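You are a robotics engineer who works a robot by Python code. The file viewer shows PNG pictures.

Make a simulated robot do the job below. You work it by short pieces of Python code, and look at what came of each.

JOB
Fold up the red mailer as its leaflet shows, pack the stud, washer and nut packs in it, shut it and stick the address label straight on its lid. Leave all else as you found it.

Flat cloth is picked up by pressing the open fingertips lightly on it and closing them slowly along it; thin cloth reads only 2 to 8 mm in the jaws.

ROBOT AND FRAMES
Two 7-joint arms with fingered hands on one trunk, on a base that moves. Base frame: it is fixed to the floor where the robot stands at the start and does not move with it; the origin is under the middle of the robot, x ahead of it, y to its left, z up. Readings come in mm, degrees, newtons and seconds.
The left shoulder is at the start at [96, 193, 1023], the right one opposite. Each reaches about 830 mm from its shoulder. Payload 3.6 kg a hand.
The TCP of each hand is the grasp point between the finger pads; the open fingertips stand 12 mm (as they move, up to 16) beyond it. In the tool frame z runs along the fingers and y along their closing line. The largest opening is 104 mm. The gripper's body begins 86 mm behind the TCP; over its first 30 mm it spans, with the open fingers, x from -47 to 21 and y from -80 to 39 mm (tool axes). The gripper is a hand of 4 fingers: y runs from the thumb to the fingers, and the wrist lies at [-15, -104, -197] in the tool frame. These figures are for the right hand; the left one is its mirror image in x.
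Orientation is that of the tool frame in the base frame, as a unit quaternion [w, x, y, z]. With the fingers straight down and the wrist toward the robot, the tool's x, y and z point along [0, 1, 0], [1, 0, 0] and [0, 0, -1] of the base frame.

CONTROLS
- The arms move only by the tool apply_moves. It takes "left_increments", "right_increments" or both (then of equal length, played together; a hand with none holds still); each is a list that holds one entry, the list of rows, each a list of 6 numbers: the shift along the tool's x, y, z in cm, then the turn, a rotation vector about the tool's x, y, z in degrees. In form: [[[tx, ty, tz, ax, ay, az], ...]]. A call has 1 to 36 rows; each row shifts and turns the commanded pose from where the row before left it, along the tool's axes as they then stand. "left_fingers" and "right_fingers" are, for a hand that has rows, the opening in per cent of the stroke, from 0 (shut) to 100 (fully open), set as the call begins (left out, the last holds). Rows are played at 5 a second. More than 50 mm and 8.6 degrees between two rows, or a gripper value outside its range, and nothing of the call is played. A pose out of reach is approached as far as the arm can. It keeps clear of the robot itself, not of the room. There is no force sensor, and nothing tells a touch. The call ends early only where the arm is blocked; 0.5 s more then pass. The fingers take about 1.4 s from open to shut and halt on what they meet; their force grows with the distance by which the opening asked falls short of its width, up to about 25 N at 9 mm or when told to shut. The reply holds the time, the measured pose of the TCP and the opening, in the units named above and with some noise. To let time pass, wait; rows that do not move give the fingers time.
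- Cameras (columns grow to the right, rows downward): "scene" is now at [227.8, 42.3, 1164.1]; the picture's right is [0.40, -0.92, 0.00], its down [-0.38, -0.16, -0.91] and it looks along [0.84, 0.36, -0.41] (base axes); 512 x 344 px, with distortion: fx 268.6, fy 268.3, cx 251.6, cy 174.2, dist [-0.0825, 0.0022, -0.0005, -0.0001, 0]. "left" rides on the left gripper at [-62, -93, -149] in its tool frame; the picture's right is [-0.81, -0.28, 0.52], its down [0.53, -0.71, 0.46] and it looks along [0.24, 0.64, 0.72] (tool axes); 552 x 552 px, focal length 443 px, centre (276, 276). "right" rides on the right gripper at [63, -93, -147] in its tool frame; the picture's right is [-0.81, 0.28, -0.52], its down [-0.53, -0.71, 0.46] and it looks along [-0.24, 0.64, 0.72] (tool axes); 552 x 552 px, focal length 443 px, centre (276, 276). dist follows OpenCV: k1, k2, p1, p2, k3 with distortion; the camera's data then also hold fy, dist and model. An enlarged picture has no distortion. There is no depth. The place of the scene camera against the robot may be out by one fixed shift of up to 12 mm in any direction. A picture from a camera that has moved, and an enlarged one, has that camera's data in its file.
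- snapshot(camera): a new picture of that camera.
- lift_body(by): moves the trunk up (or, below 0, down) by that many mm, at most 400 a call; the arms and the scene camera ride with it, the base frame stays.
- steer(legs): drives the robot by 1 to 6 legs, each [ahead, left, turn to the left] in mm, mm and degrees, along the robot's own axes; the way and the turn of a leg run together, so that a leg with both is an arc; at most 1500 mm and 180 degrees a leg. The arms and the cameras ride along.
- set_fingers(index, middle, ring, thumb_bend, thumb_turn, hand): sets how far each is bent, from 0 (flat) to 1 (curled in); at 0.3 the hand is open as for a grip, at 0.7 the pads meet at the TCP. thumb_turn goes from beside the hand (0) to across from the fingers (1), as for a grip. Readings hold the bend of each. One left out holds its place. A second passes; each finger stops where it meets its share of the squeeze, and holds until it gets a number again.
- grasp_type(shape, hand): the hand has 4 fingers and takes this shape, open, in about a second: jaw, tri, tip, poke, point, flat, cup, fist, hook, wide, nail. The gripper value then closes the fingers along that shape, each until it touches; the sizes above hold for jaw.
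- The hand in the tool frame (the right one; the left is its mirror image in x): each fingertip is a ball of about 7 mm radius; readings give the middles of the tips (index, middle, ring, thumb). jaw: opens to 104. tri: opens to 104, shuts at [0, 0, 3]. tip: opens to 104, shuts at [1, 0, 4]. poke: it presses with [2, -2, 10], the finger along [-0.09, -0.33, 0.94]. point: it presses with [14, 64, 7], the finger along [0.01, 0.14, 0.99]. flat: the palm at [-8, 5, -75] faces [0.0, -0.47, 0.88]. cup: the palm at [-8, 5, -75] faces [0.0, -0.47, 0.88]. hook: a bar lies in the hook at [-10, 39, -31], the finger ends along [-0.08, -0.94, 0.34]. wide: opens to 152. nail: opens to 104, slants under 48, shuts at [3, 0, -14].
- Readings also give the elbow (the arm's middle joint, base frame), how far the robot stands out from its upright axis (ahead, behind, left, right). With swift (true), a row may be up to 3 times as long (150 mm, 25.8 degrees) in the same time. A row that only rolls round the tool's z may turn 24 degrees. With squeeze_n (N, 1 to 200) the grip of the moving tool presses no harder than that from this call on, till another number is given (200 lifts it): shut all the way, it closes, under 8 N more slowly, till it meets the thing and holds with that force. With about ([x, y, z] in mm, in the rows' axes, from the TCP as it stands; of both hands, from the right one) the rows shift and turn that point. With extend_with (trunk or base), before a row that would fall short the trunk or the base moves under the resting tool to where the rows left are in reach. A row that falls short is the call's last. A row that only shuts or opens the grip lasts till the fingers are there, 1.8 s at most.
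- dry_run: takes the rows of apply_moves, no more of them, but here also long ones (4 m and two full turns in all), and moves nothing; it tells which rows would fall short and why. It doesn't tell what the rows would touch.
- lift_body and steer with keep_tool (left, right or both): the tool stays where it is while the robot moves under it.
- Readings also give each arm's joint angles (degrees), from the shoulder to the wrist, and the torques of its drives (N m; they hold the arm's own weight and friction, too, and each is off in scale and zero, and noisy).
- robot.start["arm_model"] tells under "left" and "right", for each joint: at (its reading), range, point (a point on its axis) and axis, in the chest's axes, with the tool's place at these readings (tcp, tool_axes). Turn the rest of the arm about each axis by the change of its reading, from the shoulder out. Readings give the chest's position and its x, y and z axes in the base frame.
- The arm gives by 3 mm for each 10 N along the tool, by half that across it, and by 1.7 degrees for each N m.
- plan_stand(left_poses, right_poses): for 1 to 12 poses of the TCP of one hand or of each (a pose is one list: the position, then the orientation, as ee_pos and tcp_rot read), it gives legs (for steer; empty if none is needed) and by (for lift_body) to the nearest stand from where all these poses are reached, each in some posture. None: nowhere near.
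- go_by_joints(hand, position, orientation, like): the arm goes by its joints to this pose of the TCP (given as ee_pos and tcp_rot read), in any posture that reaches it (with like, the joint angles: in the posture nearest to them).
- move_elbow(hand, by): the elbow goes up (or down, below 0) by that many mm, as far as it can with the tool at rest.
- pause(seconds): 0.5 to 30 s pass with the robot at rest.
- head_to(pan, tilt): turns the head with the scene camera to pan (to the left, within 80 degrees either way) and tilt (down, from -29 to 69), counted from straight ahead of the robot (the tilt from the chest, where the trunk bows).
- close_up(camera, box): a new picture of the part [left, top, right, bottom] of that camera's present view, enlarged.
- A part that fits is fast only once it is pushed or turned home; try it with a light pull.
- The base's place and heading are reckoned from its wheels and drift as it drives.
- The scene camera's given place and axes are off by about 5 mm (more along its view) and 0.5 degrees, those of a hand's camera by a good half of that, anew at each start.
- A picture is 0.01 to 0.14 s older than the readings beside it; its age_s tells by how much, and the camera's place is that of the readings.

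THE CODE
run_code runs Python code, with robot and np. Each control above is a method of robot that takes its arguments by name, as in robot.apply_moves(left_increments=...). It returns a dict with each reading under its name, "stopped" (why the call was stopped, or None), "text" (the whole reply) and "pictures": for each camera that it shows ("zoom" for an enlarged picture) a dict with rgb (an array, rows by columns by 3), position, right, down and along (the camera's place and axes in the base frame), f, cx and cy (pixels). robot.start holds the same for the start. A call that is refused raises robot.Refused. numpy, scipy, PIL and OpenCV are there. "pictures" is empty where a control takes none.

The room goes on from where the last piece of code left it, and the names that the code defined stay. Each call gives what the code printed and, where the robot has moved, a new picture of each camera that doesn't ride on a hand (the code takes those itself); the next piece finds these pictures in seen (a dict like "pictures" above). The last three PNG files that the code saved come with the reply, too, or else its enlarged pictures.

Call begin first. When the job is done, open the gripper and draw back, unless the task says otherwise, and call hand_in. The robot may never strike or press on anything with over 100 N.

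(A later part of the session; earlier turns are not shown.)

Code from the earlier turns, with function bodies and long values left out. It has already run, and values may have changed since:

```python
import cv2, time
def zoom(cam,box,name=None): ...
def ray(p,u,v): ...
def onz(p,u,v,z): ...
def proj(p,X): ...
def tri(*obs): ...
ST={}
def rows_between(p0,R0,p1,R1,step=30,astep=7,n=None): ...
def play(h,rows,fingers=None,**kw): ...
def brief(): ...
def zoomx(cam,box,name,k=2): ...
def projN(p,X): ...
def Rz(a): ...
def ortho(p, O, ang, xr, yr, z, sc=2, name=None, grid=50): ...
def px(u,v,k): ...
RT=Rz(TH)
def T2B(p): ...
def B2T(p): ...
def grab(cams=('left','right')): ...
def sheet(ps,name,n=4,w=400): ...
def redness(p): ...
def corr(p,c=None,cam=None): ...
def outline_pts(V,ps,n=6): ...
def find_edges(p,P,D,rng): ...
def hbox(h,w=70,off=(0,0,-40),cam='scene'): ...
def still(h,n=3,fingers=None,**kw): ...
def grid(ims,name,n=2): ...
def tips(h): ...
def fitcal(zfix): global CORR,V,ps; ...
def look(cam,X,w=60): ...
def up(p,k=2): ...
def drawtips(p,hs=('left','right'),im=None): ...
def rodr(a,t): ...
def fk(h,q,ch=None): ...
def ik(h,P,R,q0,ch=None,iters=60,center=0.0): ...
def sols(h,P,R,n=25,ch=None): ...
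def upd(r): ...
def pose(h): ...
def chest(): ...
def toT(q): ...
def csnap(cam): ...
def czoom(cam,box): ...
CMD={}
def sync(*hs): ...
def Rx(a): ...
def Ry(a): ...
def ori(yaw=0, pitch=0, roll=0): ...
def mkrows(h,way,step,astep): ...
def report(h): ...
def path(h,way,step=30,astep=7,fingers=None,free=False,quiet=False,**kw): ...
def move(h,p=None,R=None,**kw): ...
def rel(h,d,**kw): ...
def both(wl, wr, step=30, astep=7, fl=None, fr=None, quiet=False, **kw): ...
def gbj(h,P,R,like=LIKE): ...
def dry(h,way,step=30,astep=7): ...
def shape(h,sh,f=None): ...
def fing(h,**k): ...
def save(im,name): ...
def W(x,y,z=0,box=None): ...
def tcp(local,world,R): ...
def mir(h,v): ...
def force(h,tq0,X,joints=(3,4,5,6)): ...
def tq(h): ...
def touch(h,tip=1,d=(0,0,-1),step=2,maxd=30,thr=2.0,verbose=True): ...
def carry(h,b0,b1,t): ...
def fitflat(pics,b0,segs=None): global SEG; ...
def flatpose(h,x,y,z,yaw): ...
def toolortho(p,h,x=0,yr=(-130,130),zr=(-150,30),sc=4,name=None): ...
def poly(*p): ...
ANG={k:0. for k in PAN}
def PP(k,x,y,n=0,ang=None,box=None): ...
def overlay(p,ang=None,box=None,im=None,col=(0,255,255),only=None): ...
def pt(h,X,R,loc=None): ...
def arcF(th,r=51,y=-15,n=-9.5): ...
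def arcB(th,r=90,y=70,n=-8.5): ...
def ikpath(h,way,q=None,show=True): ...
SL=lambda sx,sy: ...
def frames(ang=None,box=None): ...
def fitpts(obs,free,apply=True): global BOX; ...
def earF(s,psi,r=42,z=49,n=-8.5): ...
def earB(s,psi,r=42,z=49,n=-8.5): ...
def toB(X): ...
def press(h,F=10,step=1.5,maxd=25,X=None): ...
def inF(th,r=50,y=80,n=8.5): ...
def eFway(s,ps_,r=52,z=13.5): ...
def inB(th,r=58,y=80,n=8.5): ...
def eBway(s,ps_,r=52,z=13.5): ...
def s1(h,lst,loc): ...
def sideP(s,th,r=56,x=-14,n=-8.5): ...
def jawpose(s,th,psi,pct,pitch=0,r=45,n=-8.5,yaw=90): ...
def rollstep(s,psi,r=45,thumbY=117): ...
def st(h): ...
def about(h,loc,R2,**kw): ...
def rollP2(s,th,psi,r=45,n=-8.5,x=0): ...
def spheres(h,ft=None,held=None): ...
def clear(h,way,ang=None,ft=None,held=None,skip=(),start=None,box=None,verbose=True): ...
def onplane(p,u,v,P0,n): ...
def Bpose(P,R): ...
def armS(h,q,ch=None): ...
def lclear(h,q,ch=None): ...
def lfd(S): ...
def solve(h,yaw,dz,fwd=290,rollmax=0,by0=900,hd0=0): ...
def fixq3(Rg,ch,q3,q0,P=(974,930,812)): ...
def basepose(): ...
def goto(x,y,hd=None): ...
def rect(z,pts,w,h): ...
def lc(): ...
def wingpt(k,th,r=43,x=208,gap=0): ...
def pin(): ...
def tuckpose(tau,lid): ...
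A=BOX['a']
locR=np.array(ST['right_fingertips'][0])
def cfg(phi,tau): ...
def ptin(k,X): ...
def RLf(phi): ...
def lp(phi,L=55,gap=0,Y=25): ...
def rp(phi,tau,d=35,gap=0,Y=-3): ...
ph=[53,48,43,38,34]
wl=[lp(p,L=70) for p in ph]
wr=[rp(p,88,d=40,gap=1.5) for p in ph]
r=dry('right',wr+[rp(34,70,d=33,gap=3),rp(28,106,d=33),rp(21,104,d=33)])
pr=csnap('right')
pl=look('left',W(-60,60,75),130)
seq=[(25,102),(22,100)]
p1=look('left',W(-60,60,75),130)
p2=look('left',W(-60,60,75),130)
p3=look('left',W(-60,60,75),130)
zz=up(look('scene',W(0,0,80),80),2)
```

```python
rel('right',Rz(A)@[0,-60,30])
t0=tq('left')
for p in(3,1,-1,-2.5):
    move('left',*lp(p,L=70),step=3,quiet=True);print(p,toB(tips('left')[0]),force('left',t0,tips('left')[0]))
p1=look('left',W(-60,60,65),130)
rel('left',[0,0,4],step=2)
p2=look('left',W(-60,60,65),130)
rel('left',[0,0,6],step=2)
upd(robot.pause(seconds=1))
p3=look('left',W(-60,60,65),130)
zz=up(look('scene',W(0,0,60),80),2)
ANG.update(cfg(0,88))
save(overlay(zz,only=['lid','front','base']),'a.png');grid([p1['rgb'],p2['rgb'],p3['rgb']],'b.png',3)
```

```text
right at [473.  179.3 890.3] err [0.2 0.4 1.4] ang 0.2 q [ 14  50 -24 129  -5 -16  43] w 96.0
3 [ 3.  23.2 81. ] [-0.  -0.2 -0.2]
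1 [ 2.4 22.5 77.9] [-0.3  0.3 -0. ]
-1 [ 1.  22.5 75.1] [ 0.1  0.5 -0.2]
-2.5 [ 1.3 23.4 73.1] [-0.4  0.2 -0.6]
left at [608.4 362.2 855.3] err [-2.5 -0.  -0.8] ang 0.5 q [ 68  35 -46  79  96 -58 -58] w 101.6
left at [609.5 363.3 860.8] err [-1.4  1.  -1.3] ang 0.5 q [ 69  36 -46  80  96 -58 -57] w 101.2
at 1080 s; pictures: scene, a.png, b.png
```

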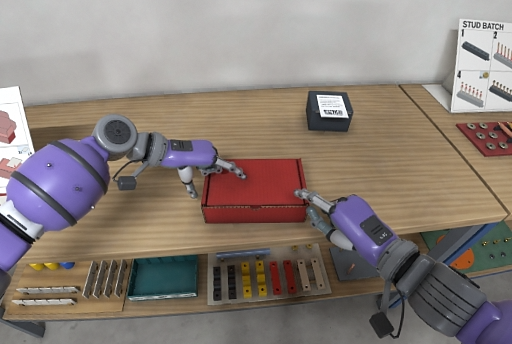

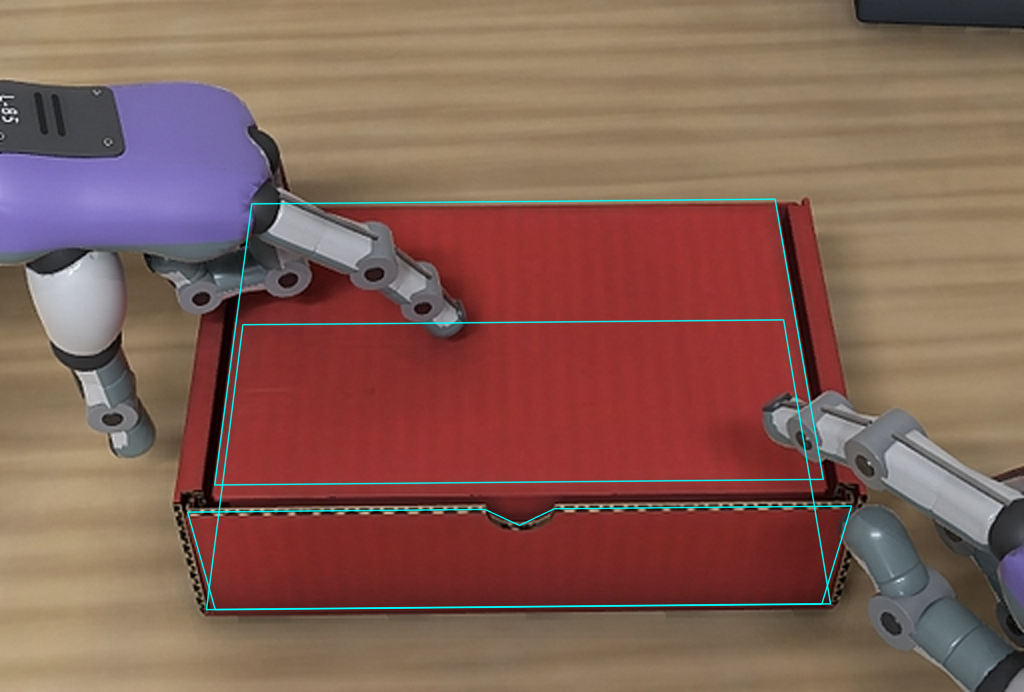

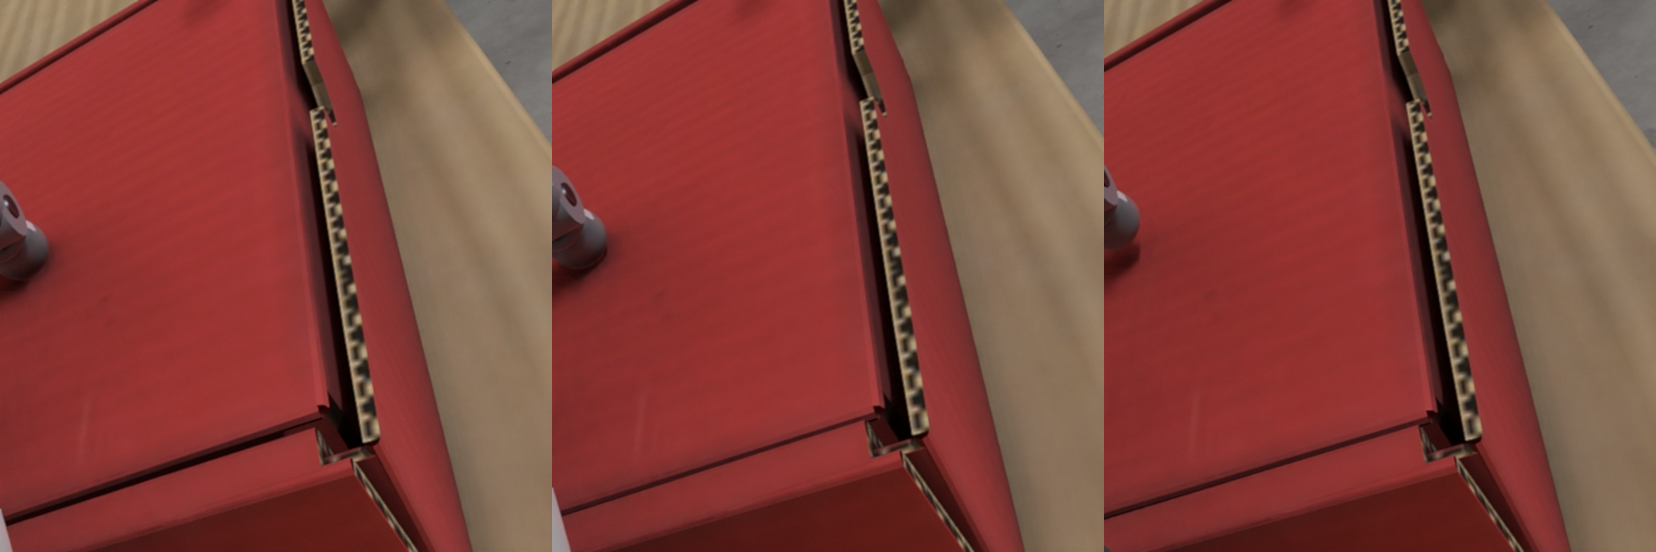

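```python
rel('left',[0,0,60]);move('left',W(-20,200,160),ori(A-40,15))
shape('right','tri',40)
way=[(W(-110,-150,140),ori(A+20,35)),([690,-10,950],ori(0,35))]
clear('right',way);path('right',way,free=True)
pr=csnap('right');zs=look('scene',np.array([860,15,885.]),35)
save(up(pr,2)['rgb'],'a.png');save(up(zs,2)['rgb'],'b.png')
```

```text
left at [609.3 362.4 921.8] err [-1.5  0.1 -0.3] ang 0.5 q [ 74  38 -46  86  96 -61 -49] w 101.2
left at [607.9 477.7 959.3] err [-0.1 -0.  -0.7] ang 0.3 q [ 66  61 -40 110  74 -49  -4] w 101.2
right clear [(38.8, 'f1', 'front', 0.0), (83.6, 'f0', 'sR', 0.02)]
right at [691.  -12.8 949.8] err [ 1.  -2.8 -0.2] ang 0.3 q [ 60  47 -33  92  23 -32  34] w 42.0
at 1088 s; pictures: scene, a.png, b.png
```

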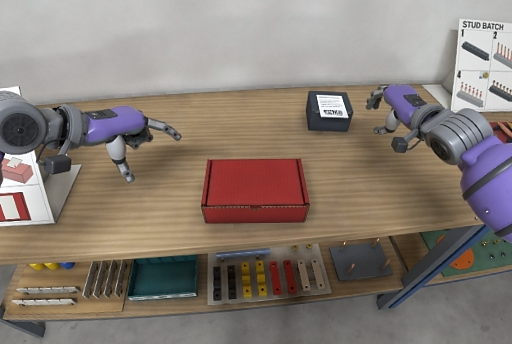

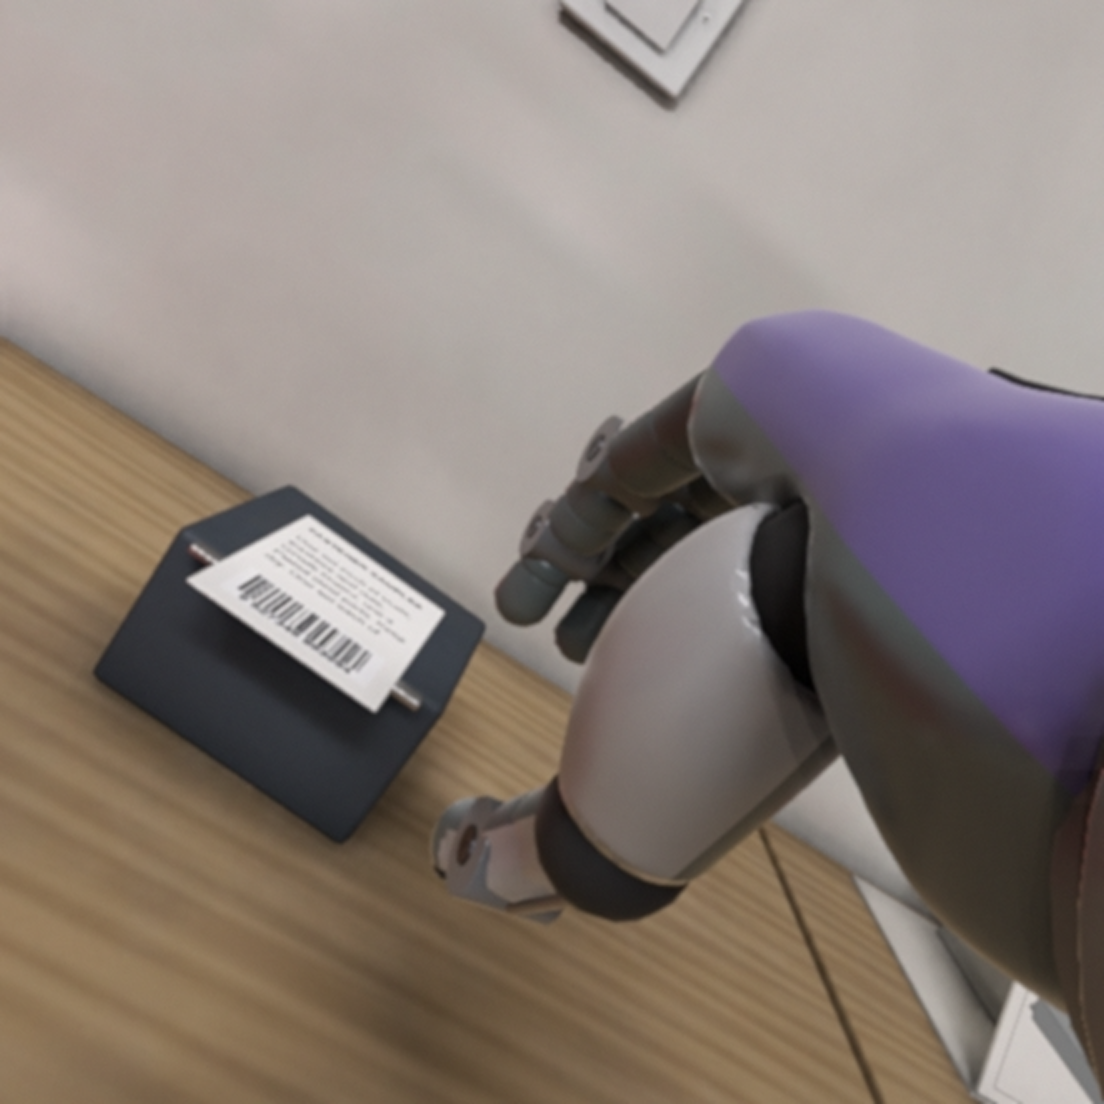

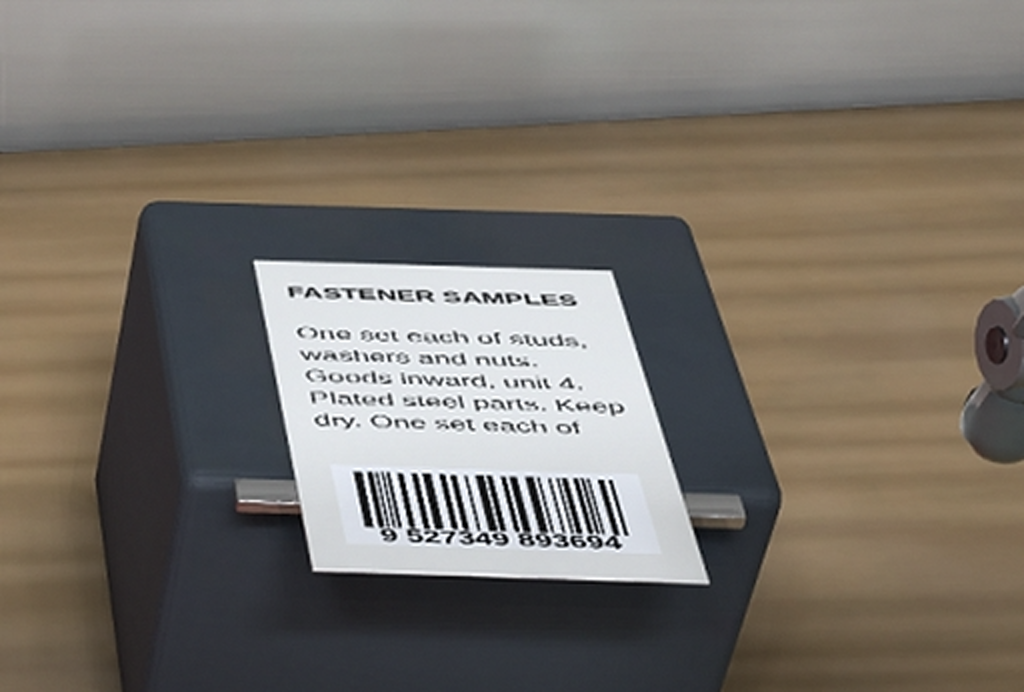

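```python
p1=up(pr,2);p2=up(zs,2)
LC=[]
for a,b in(((306,515),(253,261)),((445,612),(612,270)),((376,712),(709,583)),((188,582),(312,571)),((192,549),(237,492)),((417,706),(743,512))):
    X,e=tri((p1,*a),(p2,*b));print(X,e);LC.append(X)
LC=np.array(LC)
for i in range(4): d=LC[(i+1)%4]-LC[i];print(np.linalg.norm(d),np.degrees(np.arctan2(d[1],d[0])))
print(onz(p1,95,672,800),onz(p1,340,843,800))
z=look('right',LC[:4].mean(0),95);save(up(z,2)['rgb'],'a.png')
```

```text
[923.7  47.3 873.6] [0.2, 0.2]
[912.1 -29.3 873.1] [0.6, 0.6]
[799.6  -8.8 872.2] [0.3, 0.3]
[813.2  66.7 871.9] [0.3, 0.3]
[842.6  73.5 870. ] [0.7, 0.7]
[823.9 -25.1 870.1] [0.4, 0.4]
77.39876138056944 -98.62102237183518
114.34475175397407 169.70756960176843
76.7343483251685 79.77420390243091
112.18726454017622 -9.970558616030344
[849.7  80.7 800. ] [826.9 -33.7 800. ]
at 1088 s; pictures: a.png
```

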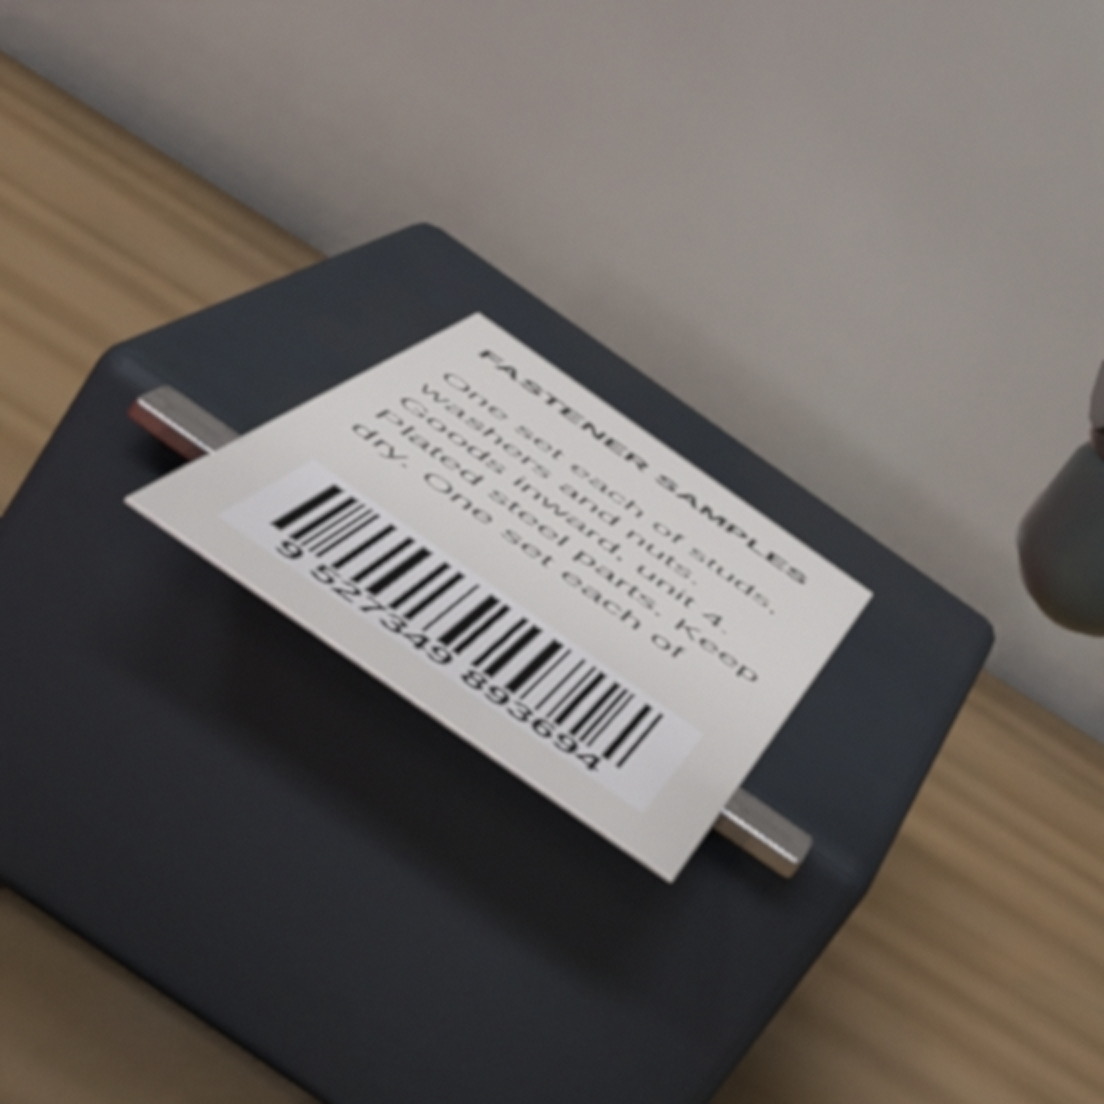

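```python
still('right',1,40,squeeze_n=8)
fing('right',thumb_bend=0.45)
for b in(0.6,0.66,0.7,0.73,0.76,0.8):
    fing('right',index=b,middle=b);print('f',b,ST['right_fingertips'][:2],ST['right_bend'])
fing('right',index=0.5,middle=0.5)
for b in(0.55,0.6,0.64,0.68,0.72):
    fing('right',thumb_bend=b);print('t',b,ST['right_fingertips'][3],ST['right_bend'])
```

```text
f 0.6 [[6.2, 20.0, 4.3], [-11.2, 20.6, 3.8]] [0.6, 0.6, 0.95, 0.48, 1.0]
f 0.66 [[5.8, 14.4, 4.1], [-10.7, 12.9, 4.2]] [0.65, 0.66, 0.95, 0.5, 1.0]
f 0.7 [[6.3, 7.4, 3.8], [-11.4, 6.7, 3.9]] [0.69, 0.7, 0.95, 0.51, 1.0]
f 0.73 [[5.1, 2.5, 1.8], [-10.4, 0.6, -1.1]] [0.72, 0.73, 0.95, 0.55, 1.0]
f 0.76 [[5.4, -4.6, -4.0], [-9.5, -5.2, -7.6]] [0.75, 0.76, 0.95, 0.57, 1.0]
f 0.8 [[5.1, -7.8, -8.1], [-10.0, -9.3, -15.2]] [0.77, 0.79, 0.95, 0.58, 1.0]
t 0.55 [-0.2, -27.5, 3.3] [0.55, 0.6, 0.95, 0.55, 1.0]
t 0.6 [0.7, -21.6, 3.1] [0.5, 0.51, 0.95, 0.6, 1.0]
t 0.64 [1.0, -16.0, 3.0] [0.5, 0.5, 0.95, 0.64, 1.0]
t 0.68 [2.6, -10.5, 2.8] [0.5, 0.5, 0.95, 0.68, 1.0]
t 0.72 [3.1, -3.7, 2.6] [0.5, 0.5, 0.95, 0.73, 1.0]
at 1103 s; pictures: scene
```

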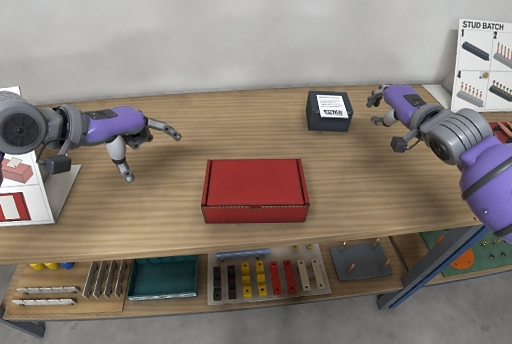

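```python
RLab=ori(-10,58)
fing('right',index=0.55,middle=0.55,thumb_bend=0.645)
Ce=(LC[2]+LC[3])/2;ux=Rz(-10)@[1,0,0]
move('right',Ce-ux*60+[0,0,45],RLab,free=True)
def show():
    T_=tips('right');f=(T_[0]*.6+T_[1]*.4)-T_[3];print(ST['right_fingertips'],ST['right_bend'],'finger-thumb fwd,up',round(f@ux,1),round(f[2],1))
show()
fing('right',index=0.72,middle=0.72,thumb_bend=0.645);show()
fing('right',index=0.80,middle=0.79);show()
upd(robot.pause(seconds=0.5));show()
z=look('scene',pose('right')[0],30)
move('left',[700,300,960],ori(-70,40));zl=look('left',pose('right')[0],50)
grid([z['rgb'],zl['rgb']],'a.png',2)
```

```text
right at [746.7  39.3 916.9] err [-0.6 -0.1 -0.1] ang 0.2 q [ 49   4   0  75 -34  -4  38] w 28.0
[[5.9, 27.0, 4.0], [-11.1, 26.8, 3.6], [-24.9, -7.1, -55.1], [1.2, -16.2, 3.8]] [0.55, 0.55, 0.95, 0.64, 1.0] finger-thumb fwd,up 23.0 36.5
[[7.2, 20.5, 4.5], [-12.2, 17.6, 4.4], [-24.9, -7.1, -55.1], [1.2, -16.2, 3.8]] [0.6, 0.62, 0.95, 0.63, 1.0] finger-thumb fwd,up 19.5 29.7
[[6.2, 2.4, -2.2], [-10.0, 0.4, -4.6], [-24.9, -7.1, -55.1], [1.2, -16.2, 3.8]] [0.73, 0.74, 0.95, 0.64, 1.0] finger-thumb fwd,up 3.6 18.8
[[5.0, -4.9, -5.1], [-9.7, -7.0, -10.8], [-24.9, -7.1, -55.1], [1.2, -16.2, 3.8]] [0.76, 0.78, 0.95, 0.63, 1.0] finger-thumb fwd,up -3.9 14.8
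left at [697.5 299.4 958. ] err [-2.5 -0.6 -2. ] ang 0.5 q [ 73  23 -35  67 104 -50 -64] w 101.2
at 1111 s; pictures: scene, a.png
```

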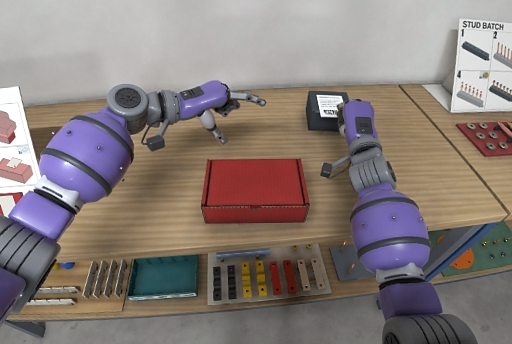

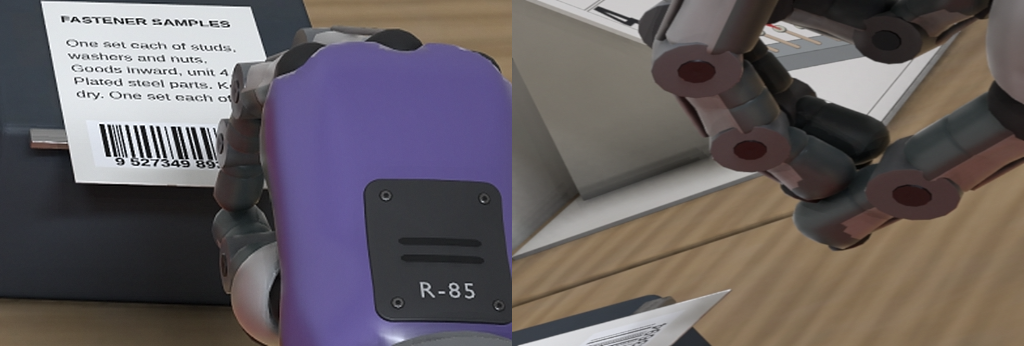

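```python
upd(robot.move_elbow(hand='right',by=70));report('right');print(RT.T@np.array(ST['right_elbow']))
def side(p,O,ax,xr,zr,sc=8,g=10):
    xs=np.arange(xr[0],xr[1],1/sc);zs_=np.arange(zr[1],zr[0],-1/sc);XX,ZZ=np.meshgrid(xs,zs_)
    P=np.array(O)[None]+XX.reshape(-1,1)*np.array(ax)[None]+ZZ.reshape(-1,1)*np.array([0,0,1.])[None]
    u,v=projN(p,P);im=cv2.remap(p['rgb'],u.reshape(XX.shape).astype(np.float32),v.reshape(XX.shape).astype(np.float32),cv2.INTER_CUBIC)
    for x in range(int(np.ceil(xr[0]/g))*g,xr[1],g): cv2.line(im,(int((x-xr[0])*sc),0),(int((x-xr[0])*sc),im.shape[0]),(0,255,255) if x else (255,0,255),1)
    for z in range(int(np.ceil(zr[0]/g))*g,zr[1],g): cv2.line(im,(0,int((zr[1]-z)*sc)),(im.shape[1],int((zr[1]-z)*sc)),(0,255,255) if z else (255,0,255),1)
    return im
way=[([720,260,900],ori(-62,48,-25))]
print(clear('left',way));dry('left',way);q=ikpath('left',way);S=armS('left',q);print((S[:,2]-S[:,3]).min(),lfd(S).min())
P_,R_=way[0];print('cam',np.array(P_)+R_@[-62,-93,-149],R_@[.24,.64,.72])
zl=look('left',pose('right')[0],70)
save(side(zl,tips('right')[3],ux,(-70,30),(-30,50)),'a.png')
```

```text
right at [746.6  39.7 917.2] err [-0.5  0.4  0.2] ang 0.2 q [ 63  33 -51  75 -61 -36 110] w 1.9
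[259.  -25.5 990.1]
left clear [(-0.8, 'th', 'back', 1.0)]
[(-0.8, 'th', 'back', 1.0)]
every row is in reach
left fingertips at the last pose, as now bent (base frame): [[665.0, 406.0, 946.0], [616.0, 482.0, 924.0], [623.0, 496.0, 918.0], [595.0, 445.0, 861.0]]
[ 70.   4. -12.  43.  99. -53. -67.] 0.0 0.0 [369.5 516.7 991.6]
854.3673905154001 213.15794697749362
cam [600.6 392.4 953.9] [ 0.6 -0.7 -0.1]
at 1113 s; pictures: scene, a.png
```

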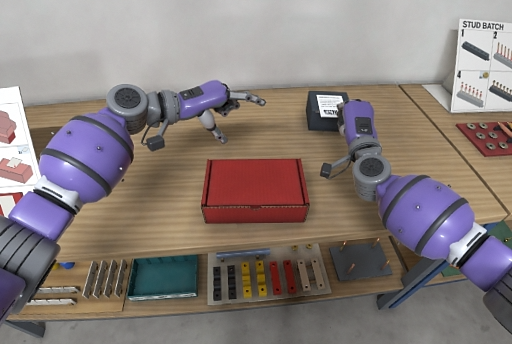

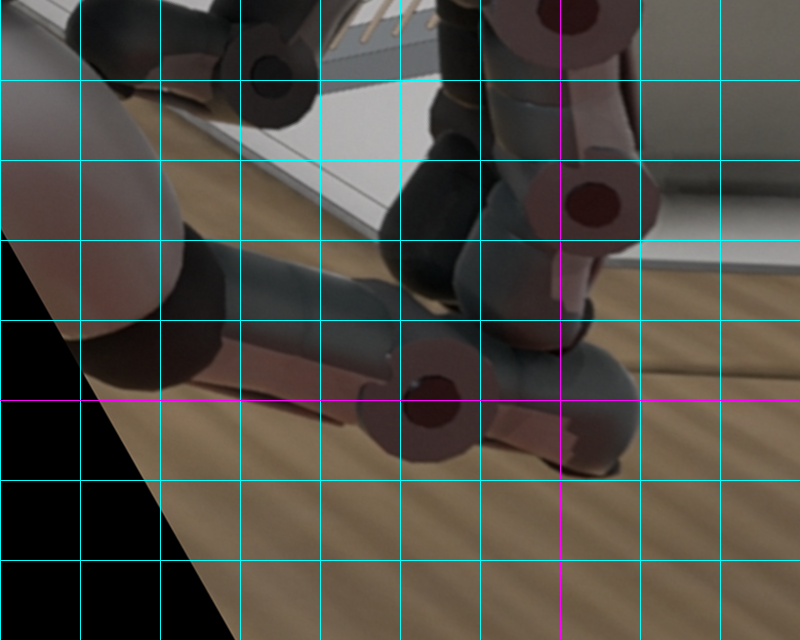

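```python
RLab=ori(-10,62)
fing('right',thumb_bend=0.5);upd(robot.pause(seconds=1))
fing('right',index=0.745,middle=0.74,thumb_bend=0.5);upd(robot.pause(seconds=1))
ft=np.array(ST['right_fingertips']);print(ft,ST['right_bend'],[(RLab@f).round(1) for f in ft])
locF=np.array([1.5,*(ft[0]*.6+ft[1]*.4)[1:]])
ZL=872.6
def labpose(inn,up_): return tcp(locF,np.r_[Ce[:2],ZL]+ux*inn+[0,0,7.3+up_],RLab),RLab
way=[labpose(-35,20),labpose(-25,6)]
dry('right',way+[labpose(13,0)]);q=ikpath('right',way+[labpose(13,0)]);S=armS('right',q);i=(S[:,2]-S[:,3]).argmin();print(S[i])
path('right',way,step=12,free=True)
pr=csnap('right');zl=look('left',Ce,70)
save(side(zl,np.r_[Ce[:2],ZL],ux,(-70,50),(-40,40)),'a.png');save(look('right',Ce,150)['rgb'],'b.png')
```

```text
[[  6.9  -5.3  -3.6]
 [ -9.8  -1.1  -3. ]
 [-24.9  -7.1 -55.1]
 [ -0.8 -37.7   4.1]] [0.75, 0.74, 0.95, 0.51, 1.0] [array([-4.4,  7.8, -3. ]), array([-4.8, -9.1,  0.4]), array([-55.5, -15.5,  19.6]), array([-14. ,   1.7, -35.2])]
right hand would fall short: row 3 (row 3: the arm is stretched; short by 3.0 mm and 0.0 degrees; the last pose is in reach with the trunk moved by -100.0 mm; with extend_with the robot looks for a place from which the rows are in reach)
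right fingertips at the last pose, as now bent (base frame): [[785.0, 237.0, 879.0], [789.0, 220.0, 882.0], [742.0, 202.0, 901.0], [778.0, 228.0, 847.0]]
[ 66.  25. -49.  57. -85. -33. 132.] 0.0 0.0 [281.1   8.5 986.4]
[ 71.  24. -59.  48. -86. -37. 141.] 0.0 0.0 [299.4  16.  999.5]
[ 84.   8. -79.   9. -94. -39. 171.] 5.0 2.5 [ 356.2   99.4 1036. ]
[599.3  48.4 886.7  55. ]
right at [787.5  31.9 886.5] err [ 1.3  1.  -1. ] ang 0.2 q [ 71  23 -58  48 -86 -36 141] w 21.3
at 1119 s; pictures: scene, a.png, b.png
```

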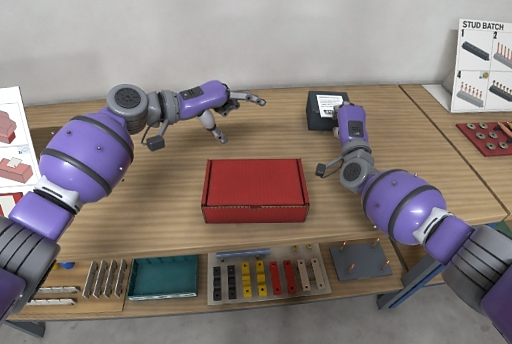

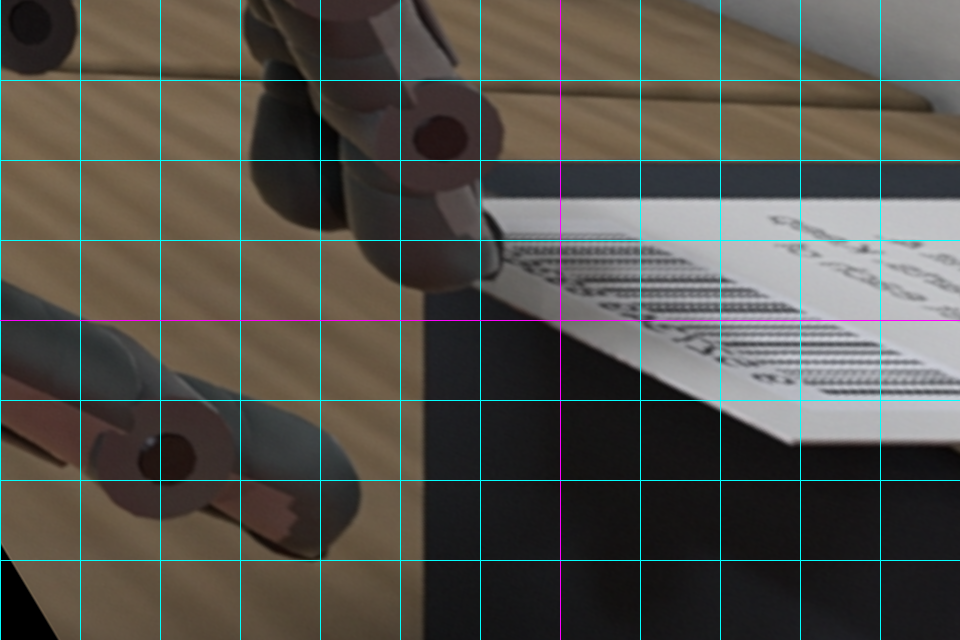

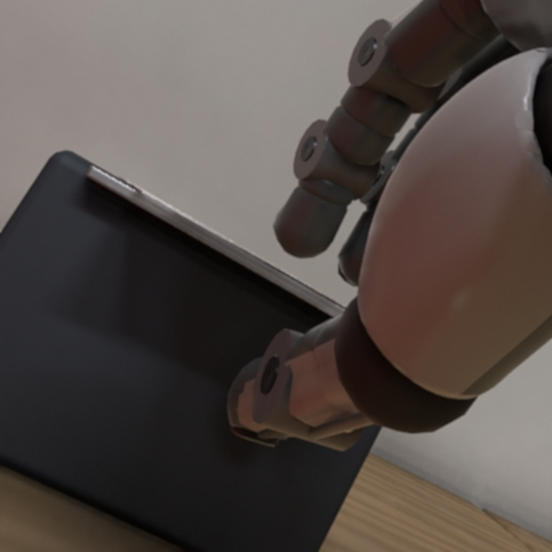

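```python
rel('right',-ux*15)
r=upd(robot.lift_body(by=-100,keep_tool='both'));print(r['stopped']);report('right');report('left');sync()
print(chest()[0],RT.T@np.array(ST['right_elbow']),ST['right_fingertips'])
dry('right',[labpose(-25,6),labpose(13,0)]);q=ikpath('right',[labpose(-25,6),labpose(13,0)]);S=armS('right',q);i=(S[:,2]-S[:,3]).argmin();print(S[i])
```

```text
right at [772.3  34.5 887.7] err [0.4 0.6 0.6] ang 0.1 q [ 68  26 -56  55 -83 -37 136] w 21.3
None
right at [772.1  34.7 888.1] err [0.2 0.7 1. ] ang 0.4 q [ 73  35 -48  81 -55 -36 103] w 21.3
left at [699.  299.2 958. ] err [-1.  -0.8 -2. ] ang 0.3 q [ 87  30 -38  81  99 -49 -44] w 101.2
[ 113.7  333.7 1106.6] [278.5 -42.5 909.2] [[6.5, -1.7, -2.7], [-9.8, -1.1, -3.0], [-24.9, -7.1, -55.1], [-0.8, -37.7, 4.1]]
every row is in reach
right fingertips at the last pose, as now bent (base frame): [[789.0, 235.0, 880.0], [790.0, 218.0, 881.0], [742.0, 200.0, 900.0], [778.0, 227.0, 846.0]]
[ 67.  25. -29.  77. -58. -23.  90.] 0.0 0.0 [279.2   4.1 870.4]
[ 71.  14. -17.  62. -79. -12.  99.] 0.0 0.0 [311.7  51.4 873.6]
[311.7  51.4 873.6  62. ]
at 1122 s; pictures: scene
```

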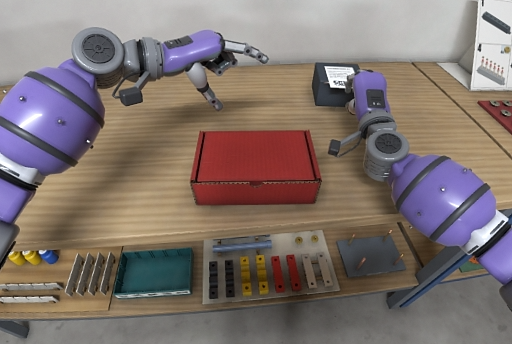

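```python
upd(robot.move_elbow(hand='right',by=35))
ft=np.array(ST['right_fingertips']);locF=np.array([1.,*(ft[0]*.6+ft[1]*.4)[1:]]);print(ft)
move('right',*labpose(-20,7),step=10,free=True)
move('right',*labpose(12,7),step=8,free=True)
print(tips('right'),[(t-np.r_[Ce[:2],ZL])@ux for t in tips('right')])
zl=look('left',Ce,70);zr=look('right',Ce+ux*12,90)
save(side(zl,np.r_[Ce[:2],ZL],ux,(-70,50),(-40,40)),'a.png')
uy=Rz(-10)@[0,1,0];save(side(zr,np.r_[Ce[:2],ZL]+ux*12,-uy,(-40,40),(-35,25),sc=12),'b.png');print(zr['position'])
```

```text
[[  6.5  -1.7  -2.7]
 [ -9.8  -1.1  -3. ]
 [-24.9  -7.1 -55.1]
 [ -0.8 -37.7   4.1]]
right at [790.8  29.2 885. ] err [ 1.1 -1.6 -1.9] ang 0.2 q [ 83  37 -62  75 -54 -39 112] w 21.3
right at [820.6  24.4 888. ] err [-0.6 -0.9  1.1] ang 0.3 q [ 86  32 -61  64 -58 -34 117] w 21.3
[[818.7  31.4 887.8]
 [815.8  15.3 888.4]
 [765.1   8.9 907.7]
 [806.6  26.2 852.8]] [np.float64(11.614107436525051), np.float64(11.598035954954453), np.float64(-37.18927406340531), np.float64(0.5861627114192771)]
[655.9 114.2 875.5]
at 1125 s; pictures: scene, a.png, b.png
```

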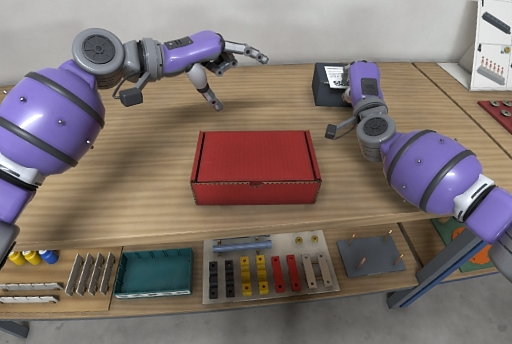

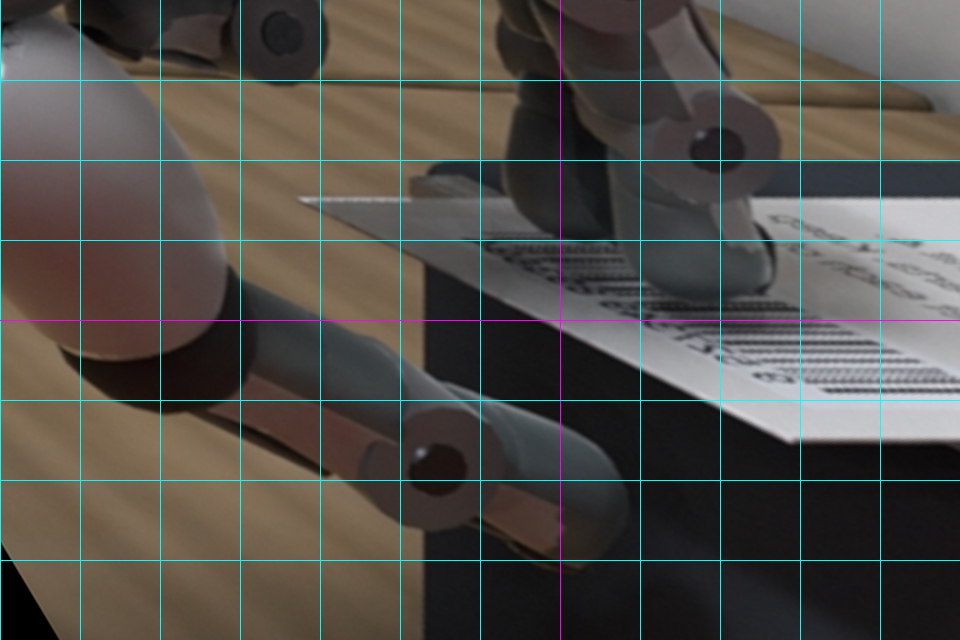

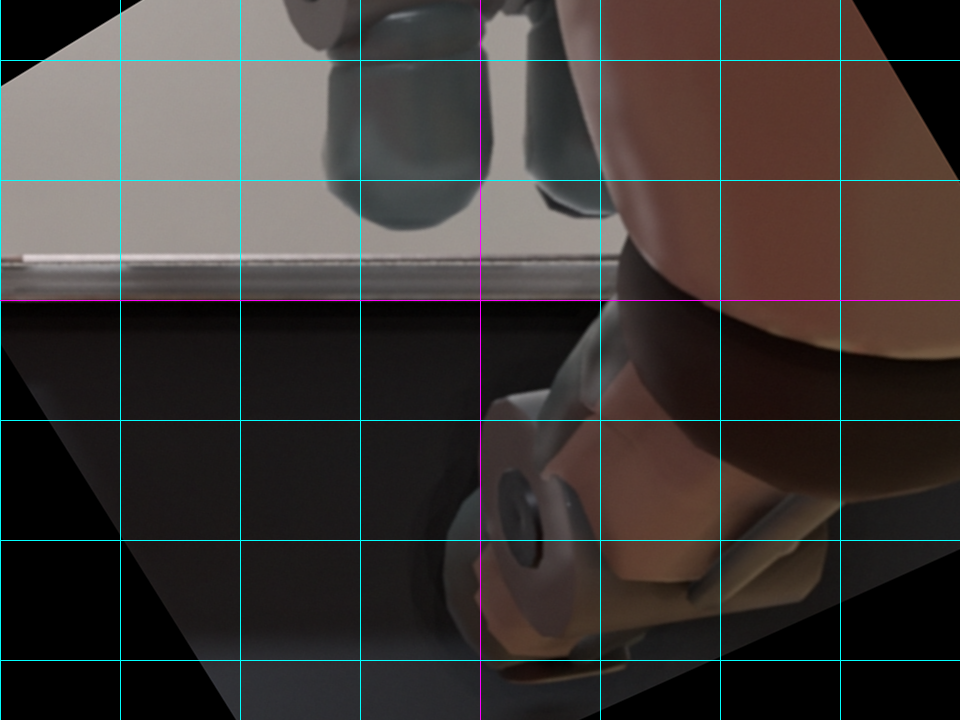

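```python
rel('right',ux*2.5+[0,0,-1.5])
def views(name):
    zl=look('left',Ce+ux*20,80);zr=look('right',Ce+ux*12,90)
    a=side(zl,np.r_[Ce[:2],ZL],ux,(-50,130),(-35,35),sc=6);b=side(zr,np.r_[Ce[:2],ZL]+ux*12,-uy,(-45,45),(-15,20),sc=12)
    save(np.vstack([a,b]),name)
fing('right',thumb_bend=0.6);upd(robot.pause(seconds=.5));views('a.png');print(ST['right_fingertips'],ST['right_bend'])
fing('right',thumb_bend=0.72);upd(robot.pause(seconds=1.));views('b.png');print(ST['right_fingertips'],ST['right_bend'])
```

```text
right at [822.9  23.6 884.4] err [-0.5 -0.9 -1.4] ang 0.2 q [ 86  31 -61  63 -59 -34 118] w 21.3
[[6.5, -1.7, -2.7], [-9.8, -1.1, -3.0], [-24.9, -7.1, -55.1], [0.9, -21.7, 3.4]] [0.74, 0.74, 0.95, 0.6, 1.0]
[[5.1, -2.1, -1.9], [-9.5, -1.5, -3.3], [-24.9, -7.1, -55.1], [-0.1, -15.4, 4.1]] [0.74, 0.74, 0.95, 0.66, 1.0]
at 1129 s; pictures: scene, a.png, b.png
```

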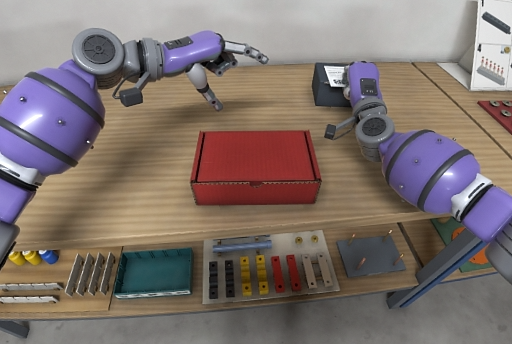

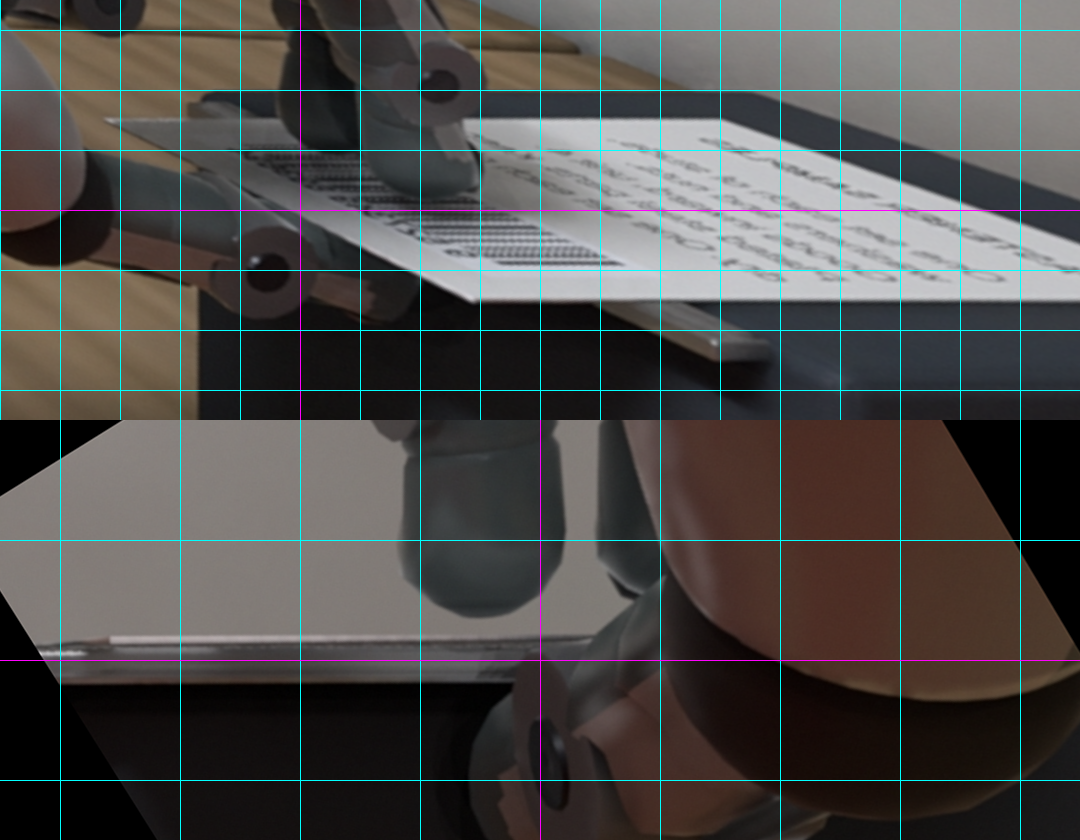

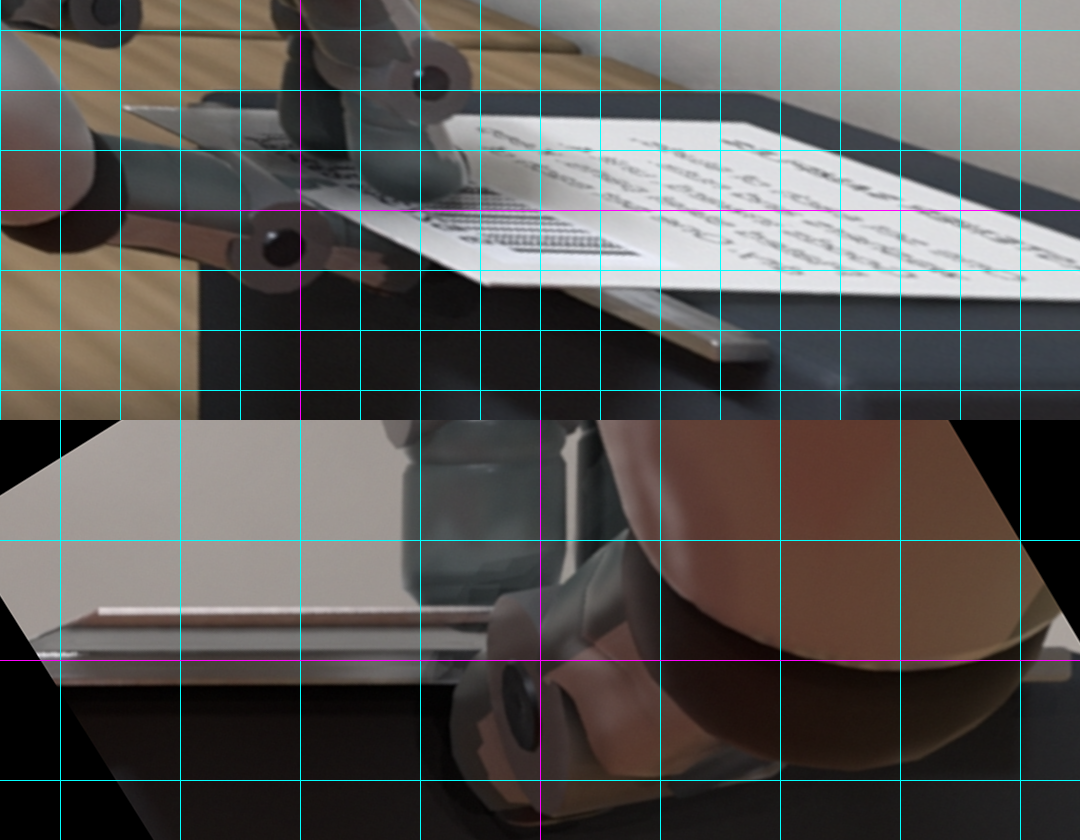

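```python
rel('right',[0,0,8],step=3);views('a.png')
rel('right',-ux*10+[0,0,22],step=4)
zl=look('left',Ce+ux*40+[0,0,25],90);pr=csnap('right')
save(side(zl,np.r_[Ce[:2],ZL],ux,(-50,130),(-20,60),sc=6),'b.png');print(ST['right_fingertips'],ST['right_bend'])
```

```text
right at [821.3  25.7 892.3] err [-2.2  1.2 -1.5] ang 0.5 q [ 86  32 -61  64 -57 -34 116] w 0.5
right at [815.4  25.9 915.3] err [ 1.8 -0.4 -0.5] ang 0.2 q [ 88  35 -62  71 -50 -36 110] w 0.0
[[4.9, -1.3, -1.3], [-10.2, -0.7, -3.1], [-24.9, -7.1, -55.1], [-0.4, -11.8, 2.0]] [0.74, 0.74, 0.95, 0.67, 1.0]
at 1132 s; pictures: scene, a.png, b.png
```

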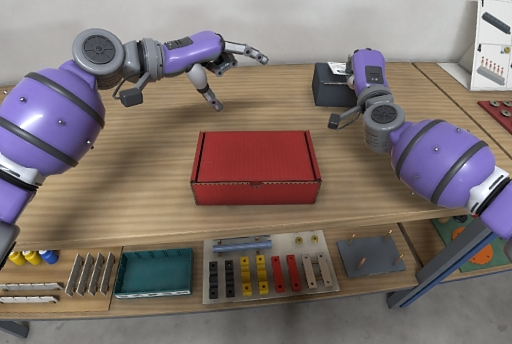

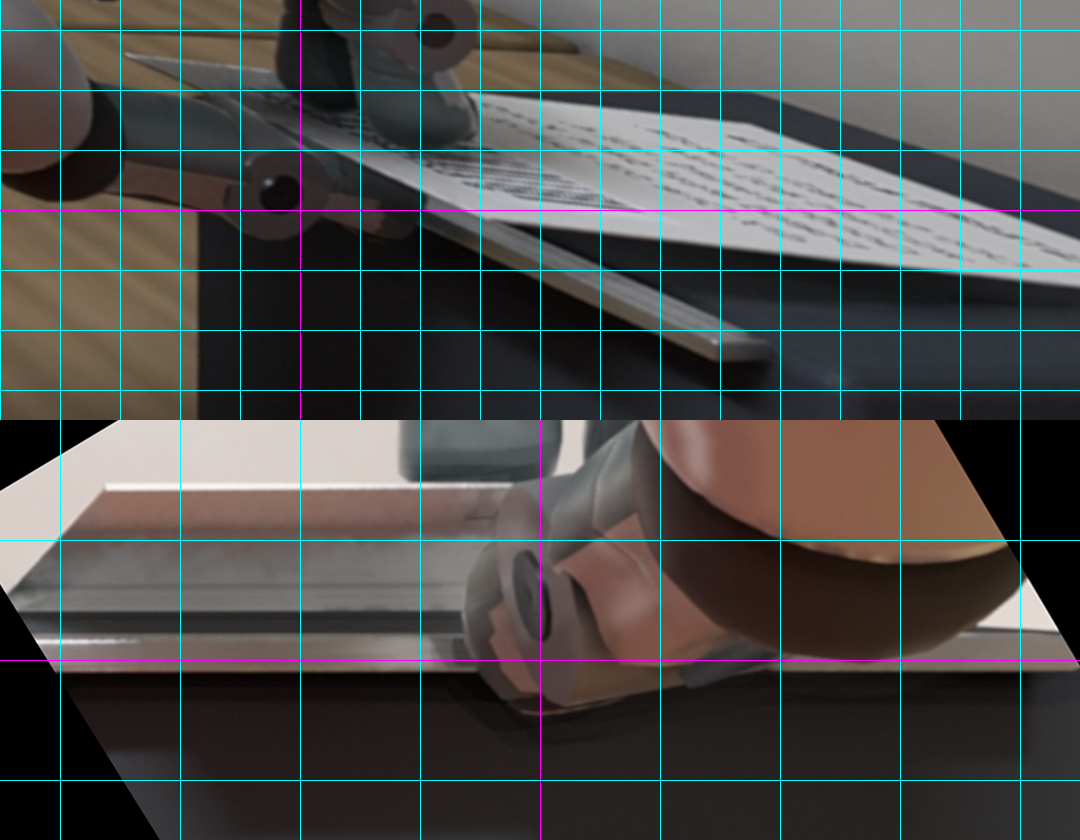

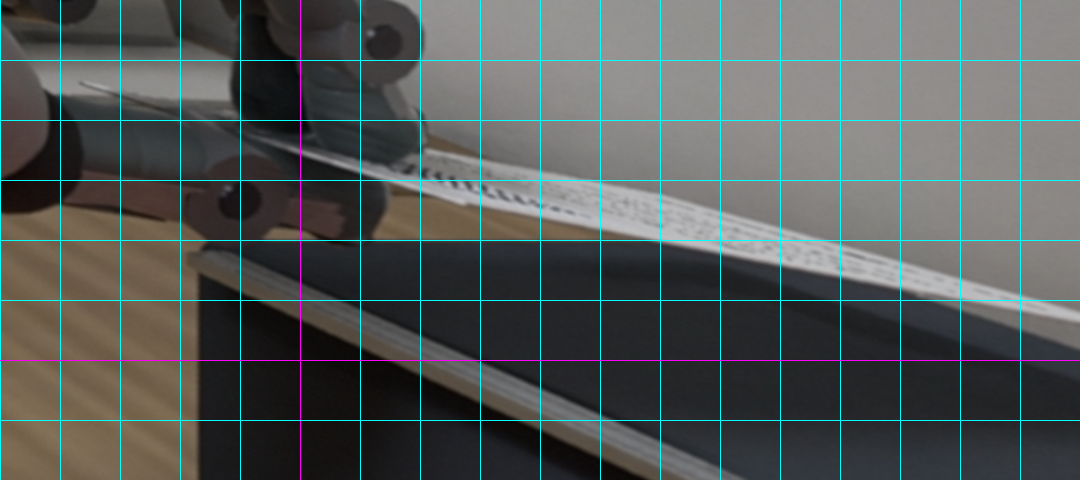

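```python
move('left',W(30,210,190),ori(A-65,25))
Rp=ori(A,62)
way=[(CMD['right'][0]+[-15,0,50],None),(W(-41,-20,160),Rp)]
clear('right',way);r=dry('right',way+[(W(-41,-20,85),Rp)]);ikpath('right',[(way[0][0],RLab),way[1],(W(-41,-20,85),Rp)])
assert 'every row' in r['text']
path('right',way,step=20,free=True)
move('right',W(-41,-20,125),Rp,step=12,free=True)
zz=up(look('scene',W(0,0,80),80),2);pl=csnap('left');pl2=up(look('left',W(0,-10,85),170),2)
save(zz['rgb'],'a.png');save(pl2['rgb'],'b.png')
```

```text
left at [657.  481.7 987.8] err [-1.7 -0.6 -2.2] ang 0.3 q [ 90  51 -32  85 108 -72 -44] w 101.2
right clear [(31.7, 'cam', 'sR', 0.0), (58.0, 'wrist', 'sR', 0.38)]
every row is in reach
right fingertips at the last pose, as now bent (base frame): [[479.0, 399.0, 884.0], [480.0, 384.0, 885.0], [434.0, 362.0, 904.0], [478.0, 394.0, 873.0]]
[ 78.  32. -38.  81. -36. -31.  79.] 0.0 0.0 [302.4 -30.7 917.9]
[ 48.  15. -48. 132. -54. -64.  52.] 0.0 0.0 [198.9  71.9 803.4]
[ 37.  15. -46. 123. -67. -52.  66.] 0.0 0.0 [145.9  77.2 791. ]
right at [565.1 261.4 958.5] err [ 1.4  0.2 -1.5] ang 0.5 q [ 76  29 -76 131 -48 -89  73] w 0.0
right at [564.6 261.9 925.4] err [0.9 0.7 0.4] ang 0.2 q [ 73  30 -78 128 -52 -86  78] w 0.0
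at 1139 s; pictures: scene, a.png, b.png
```

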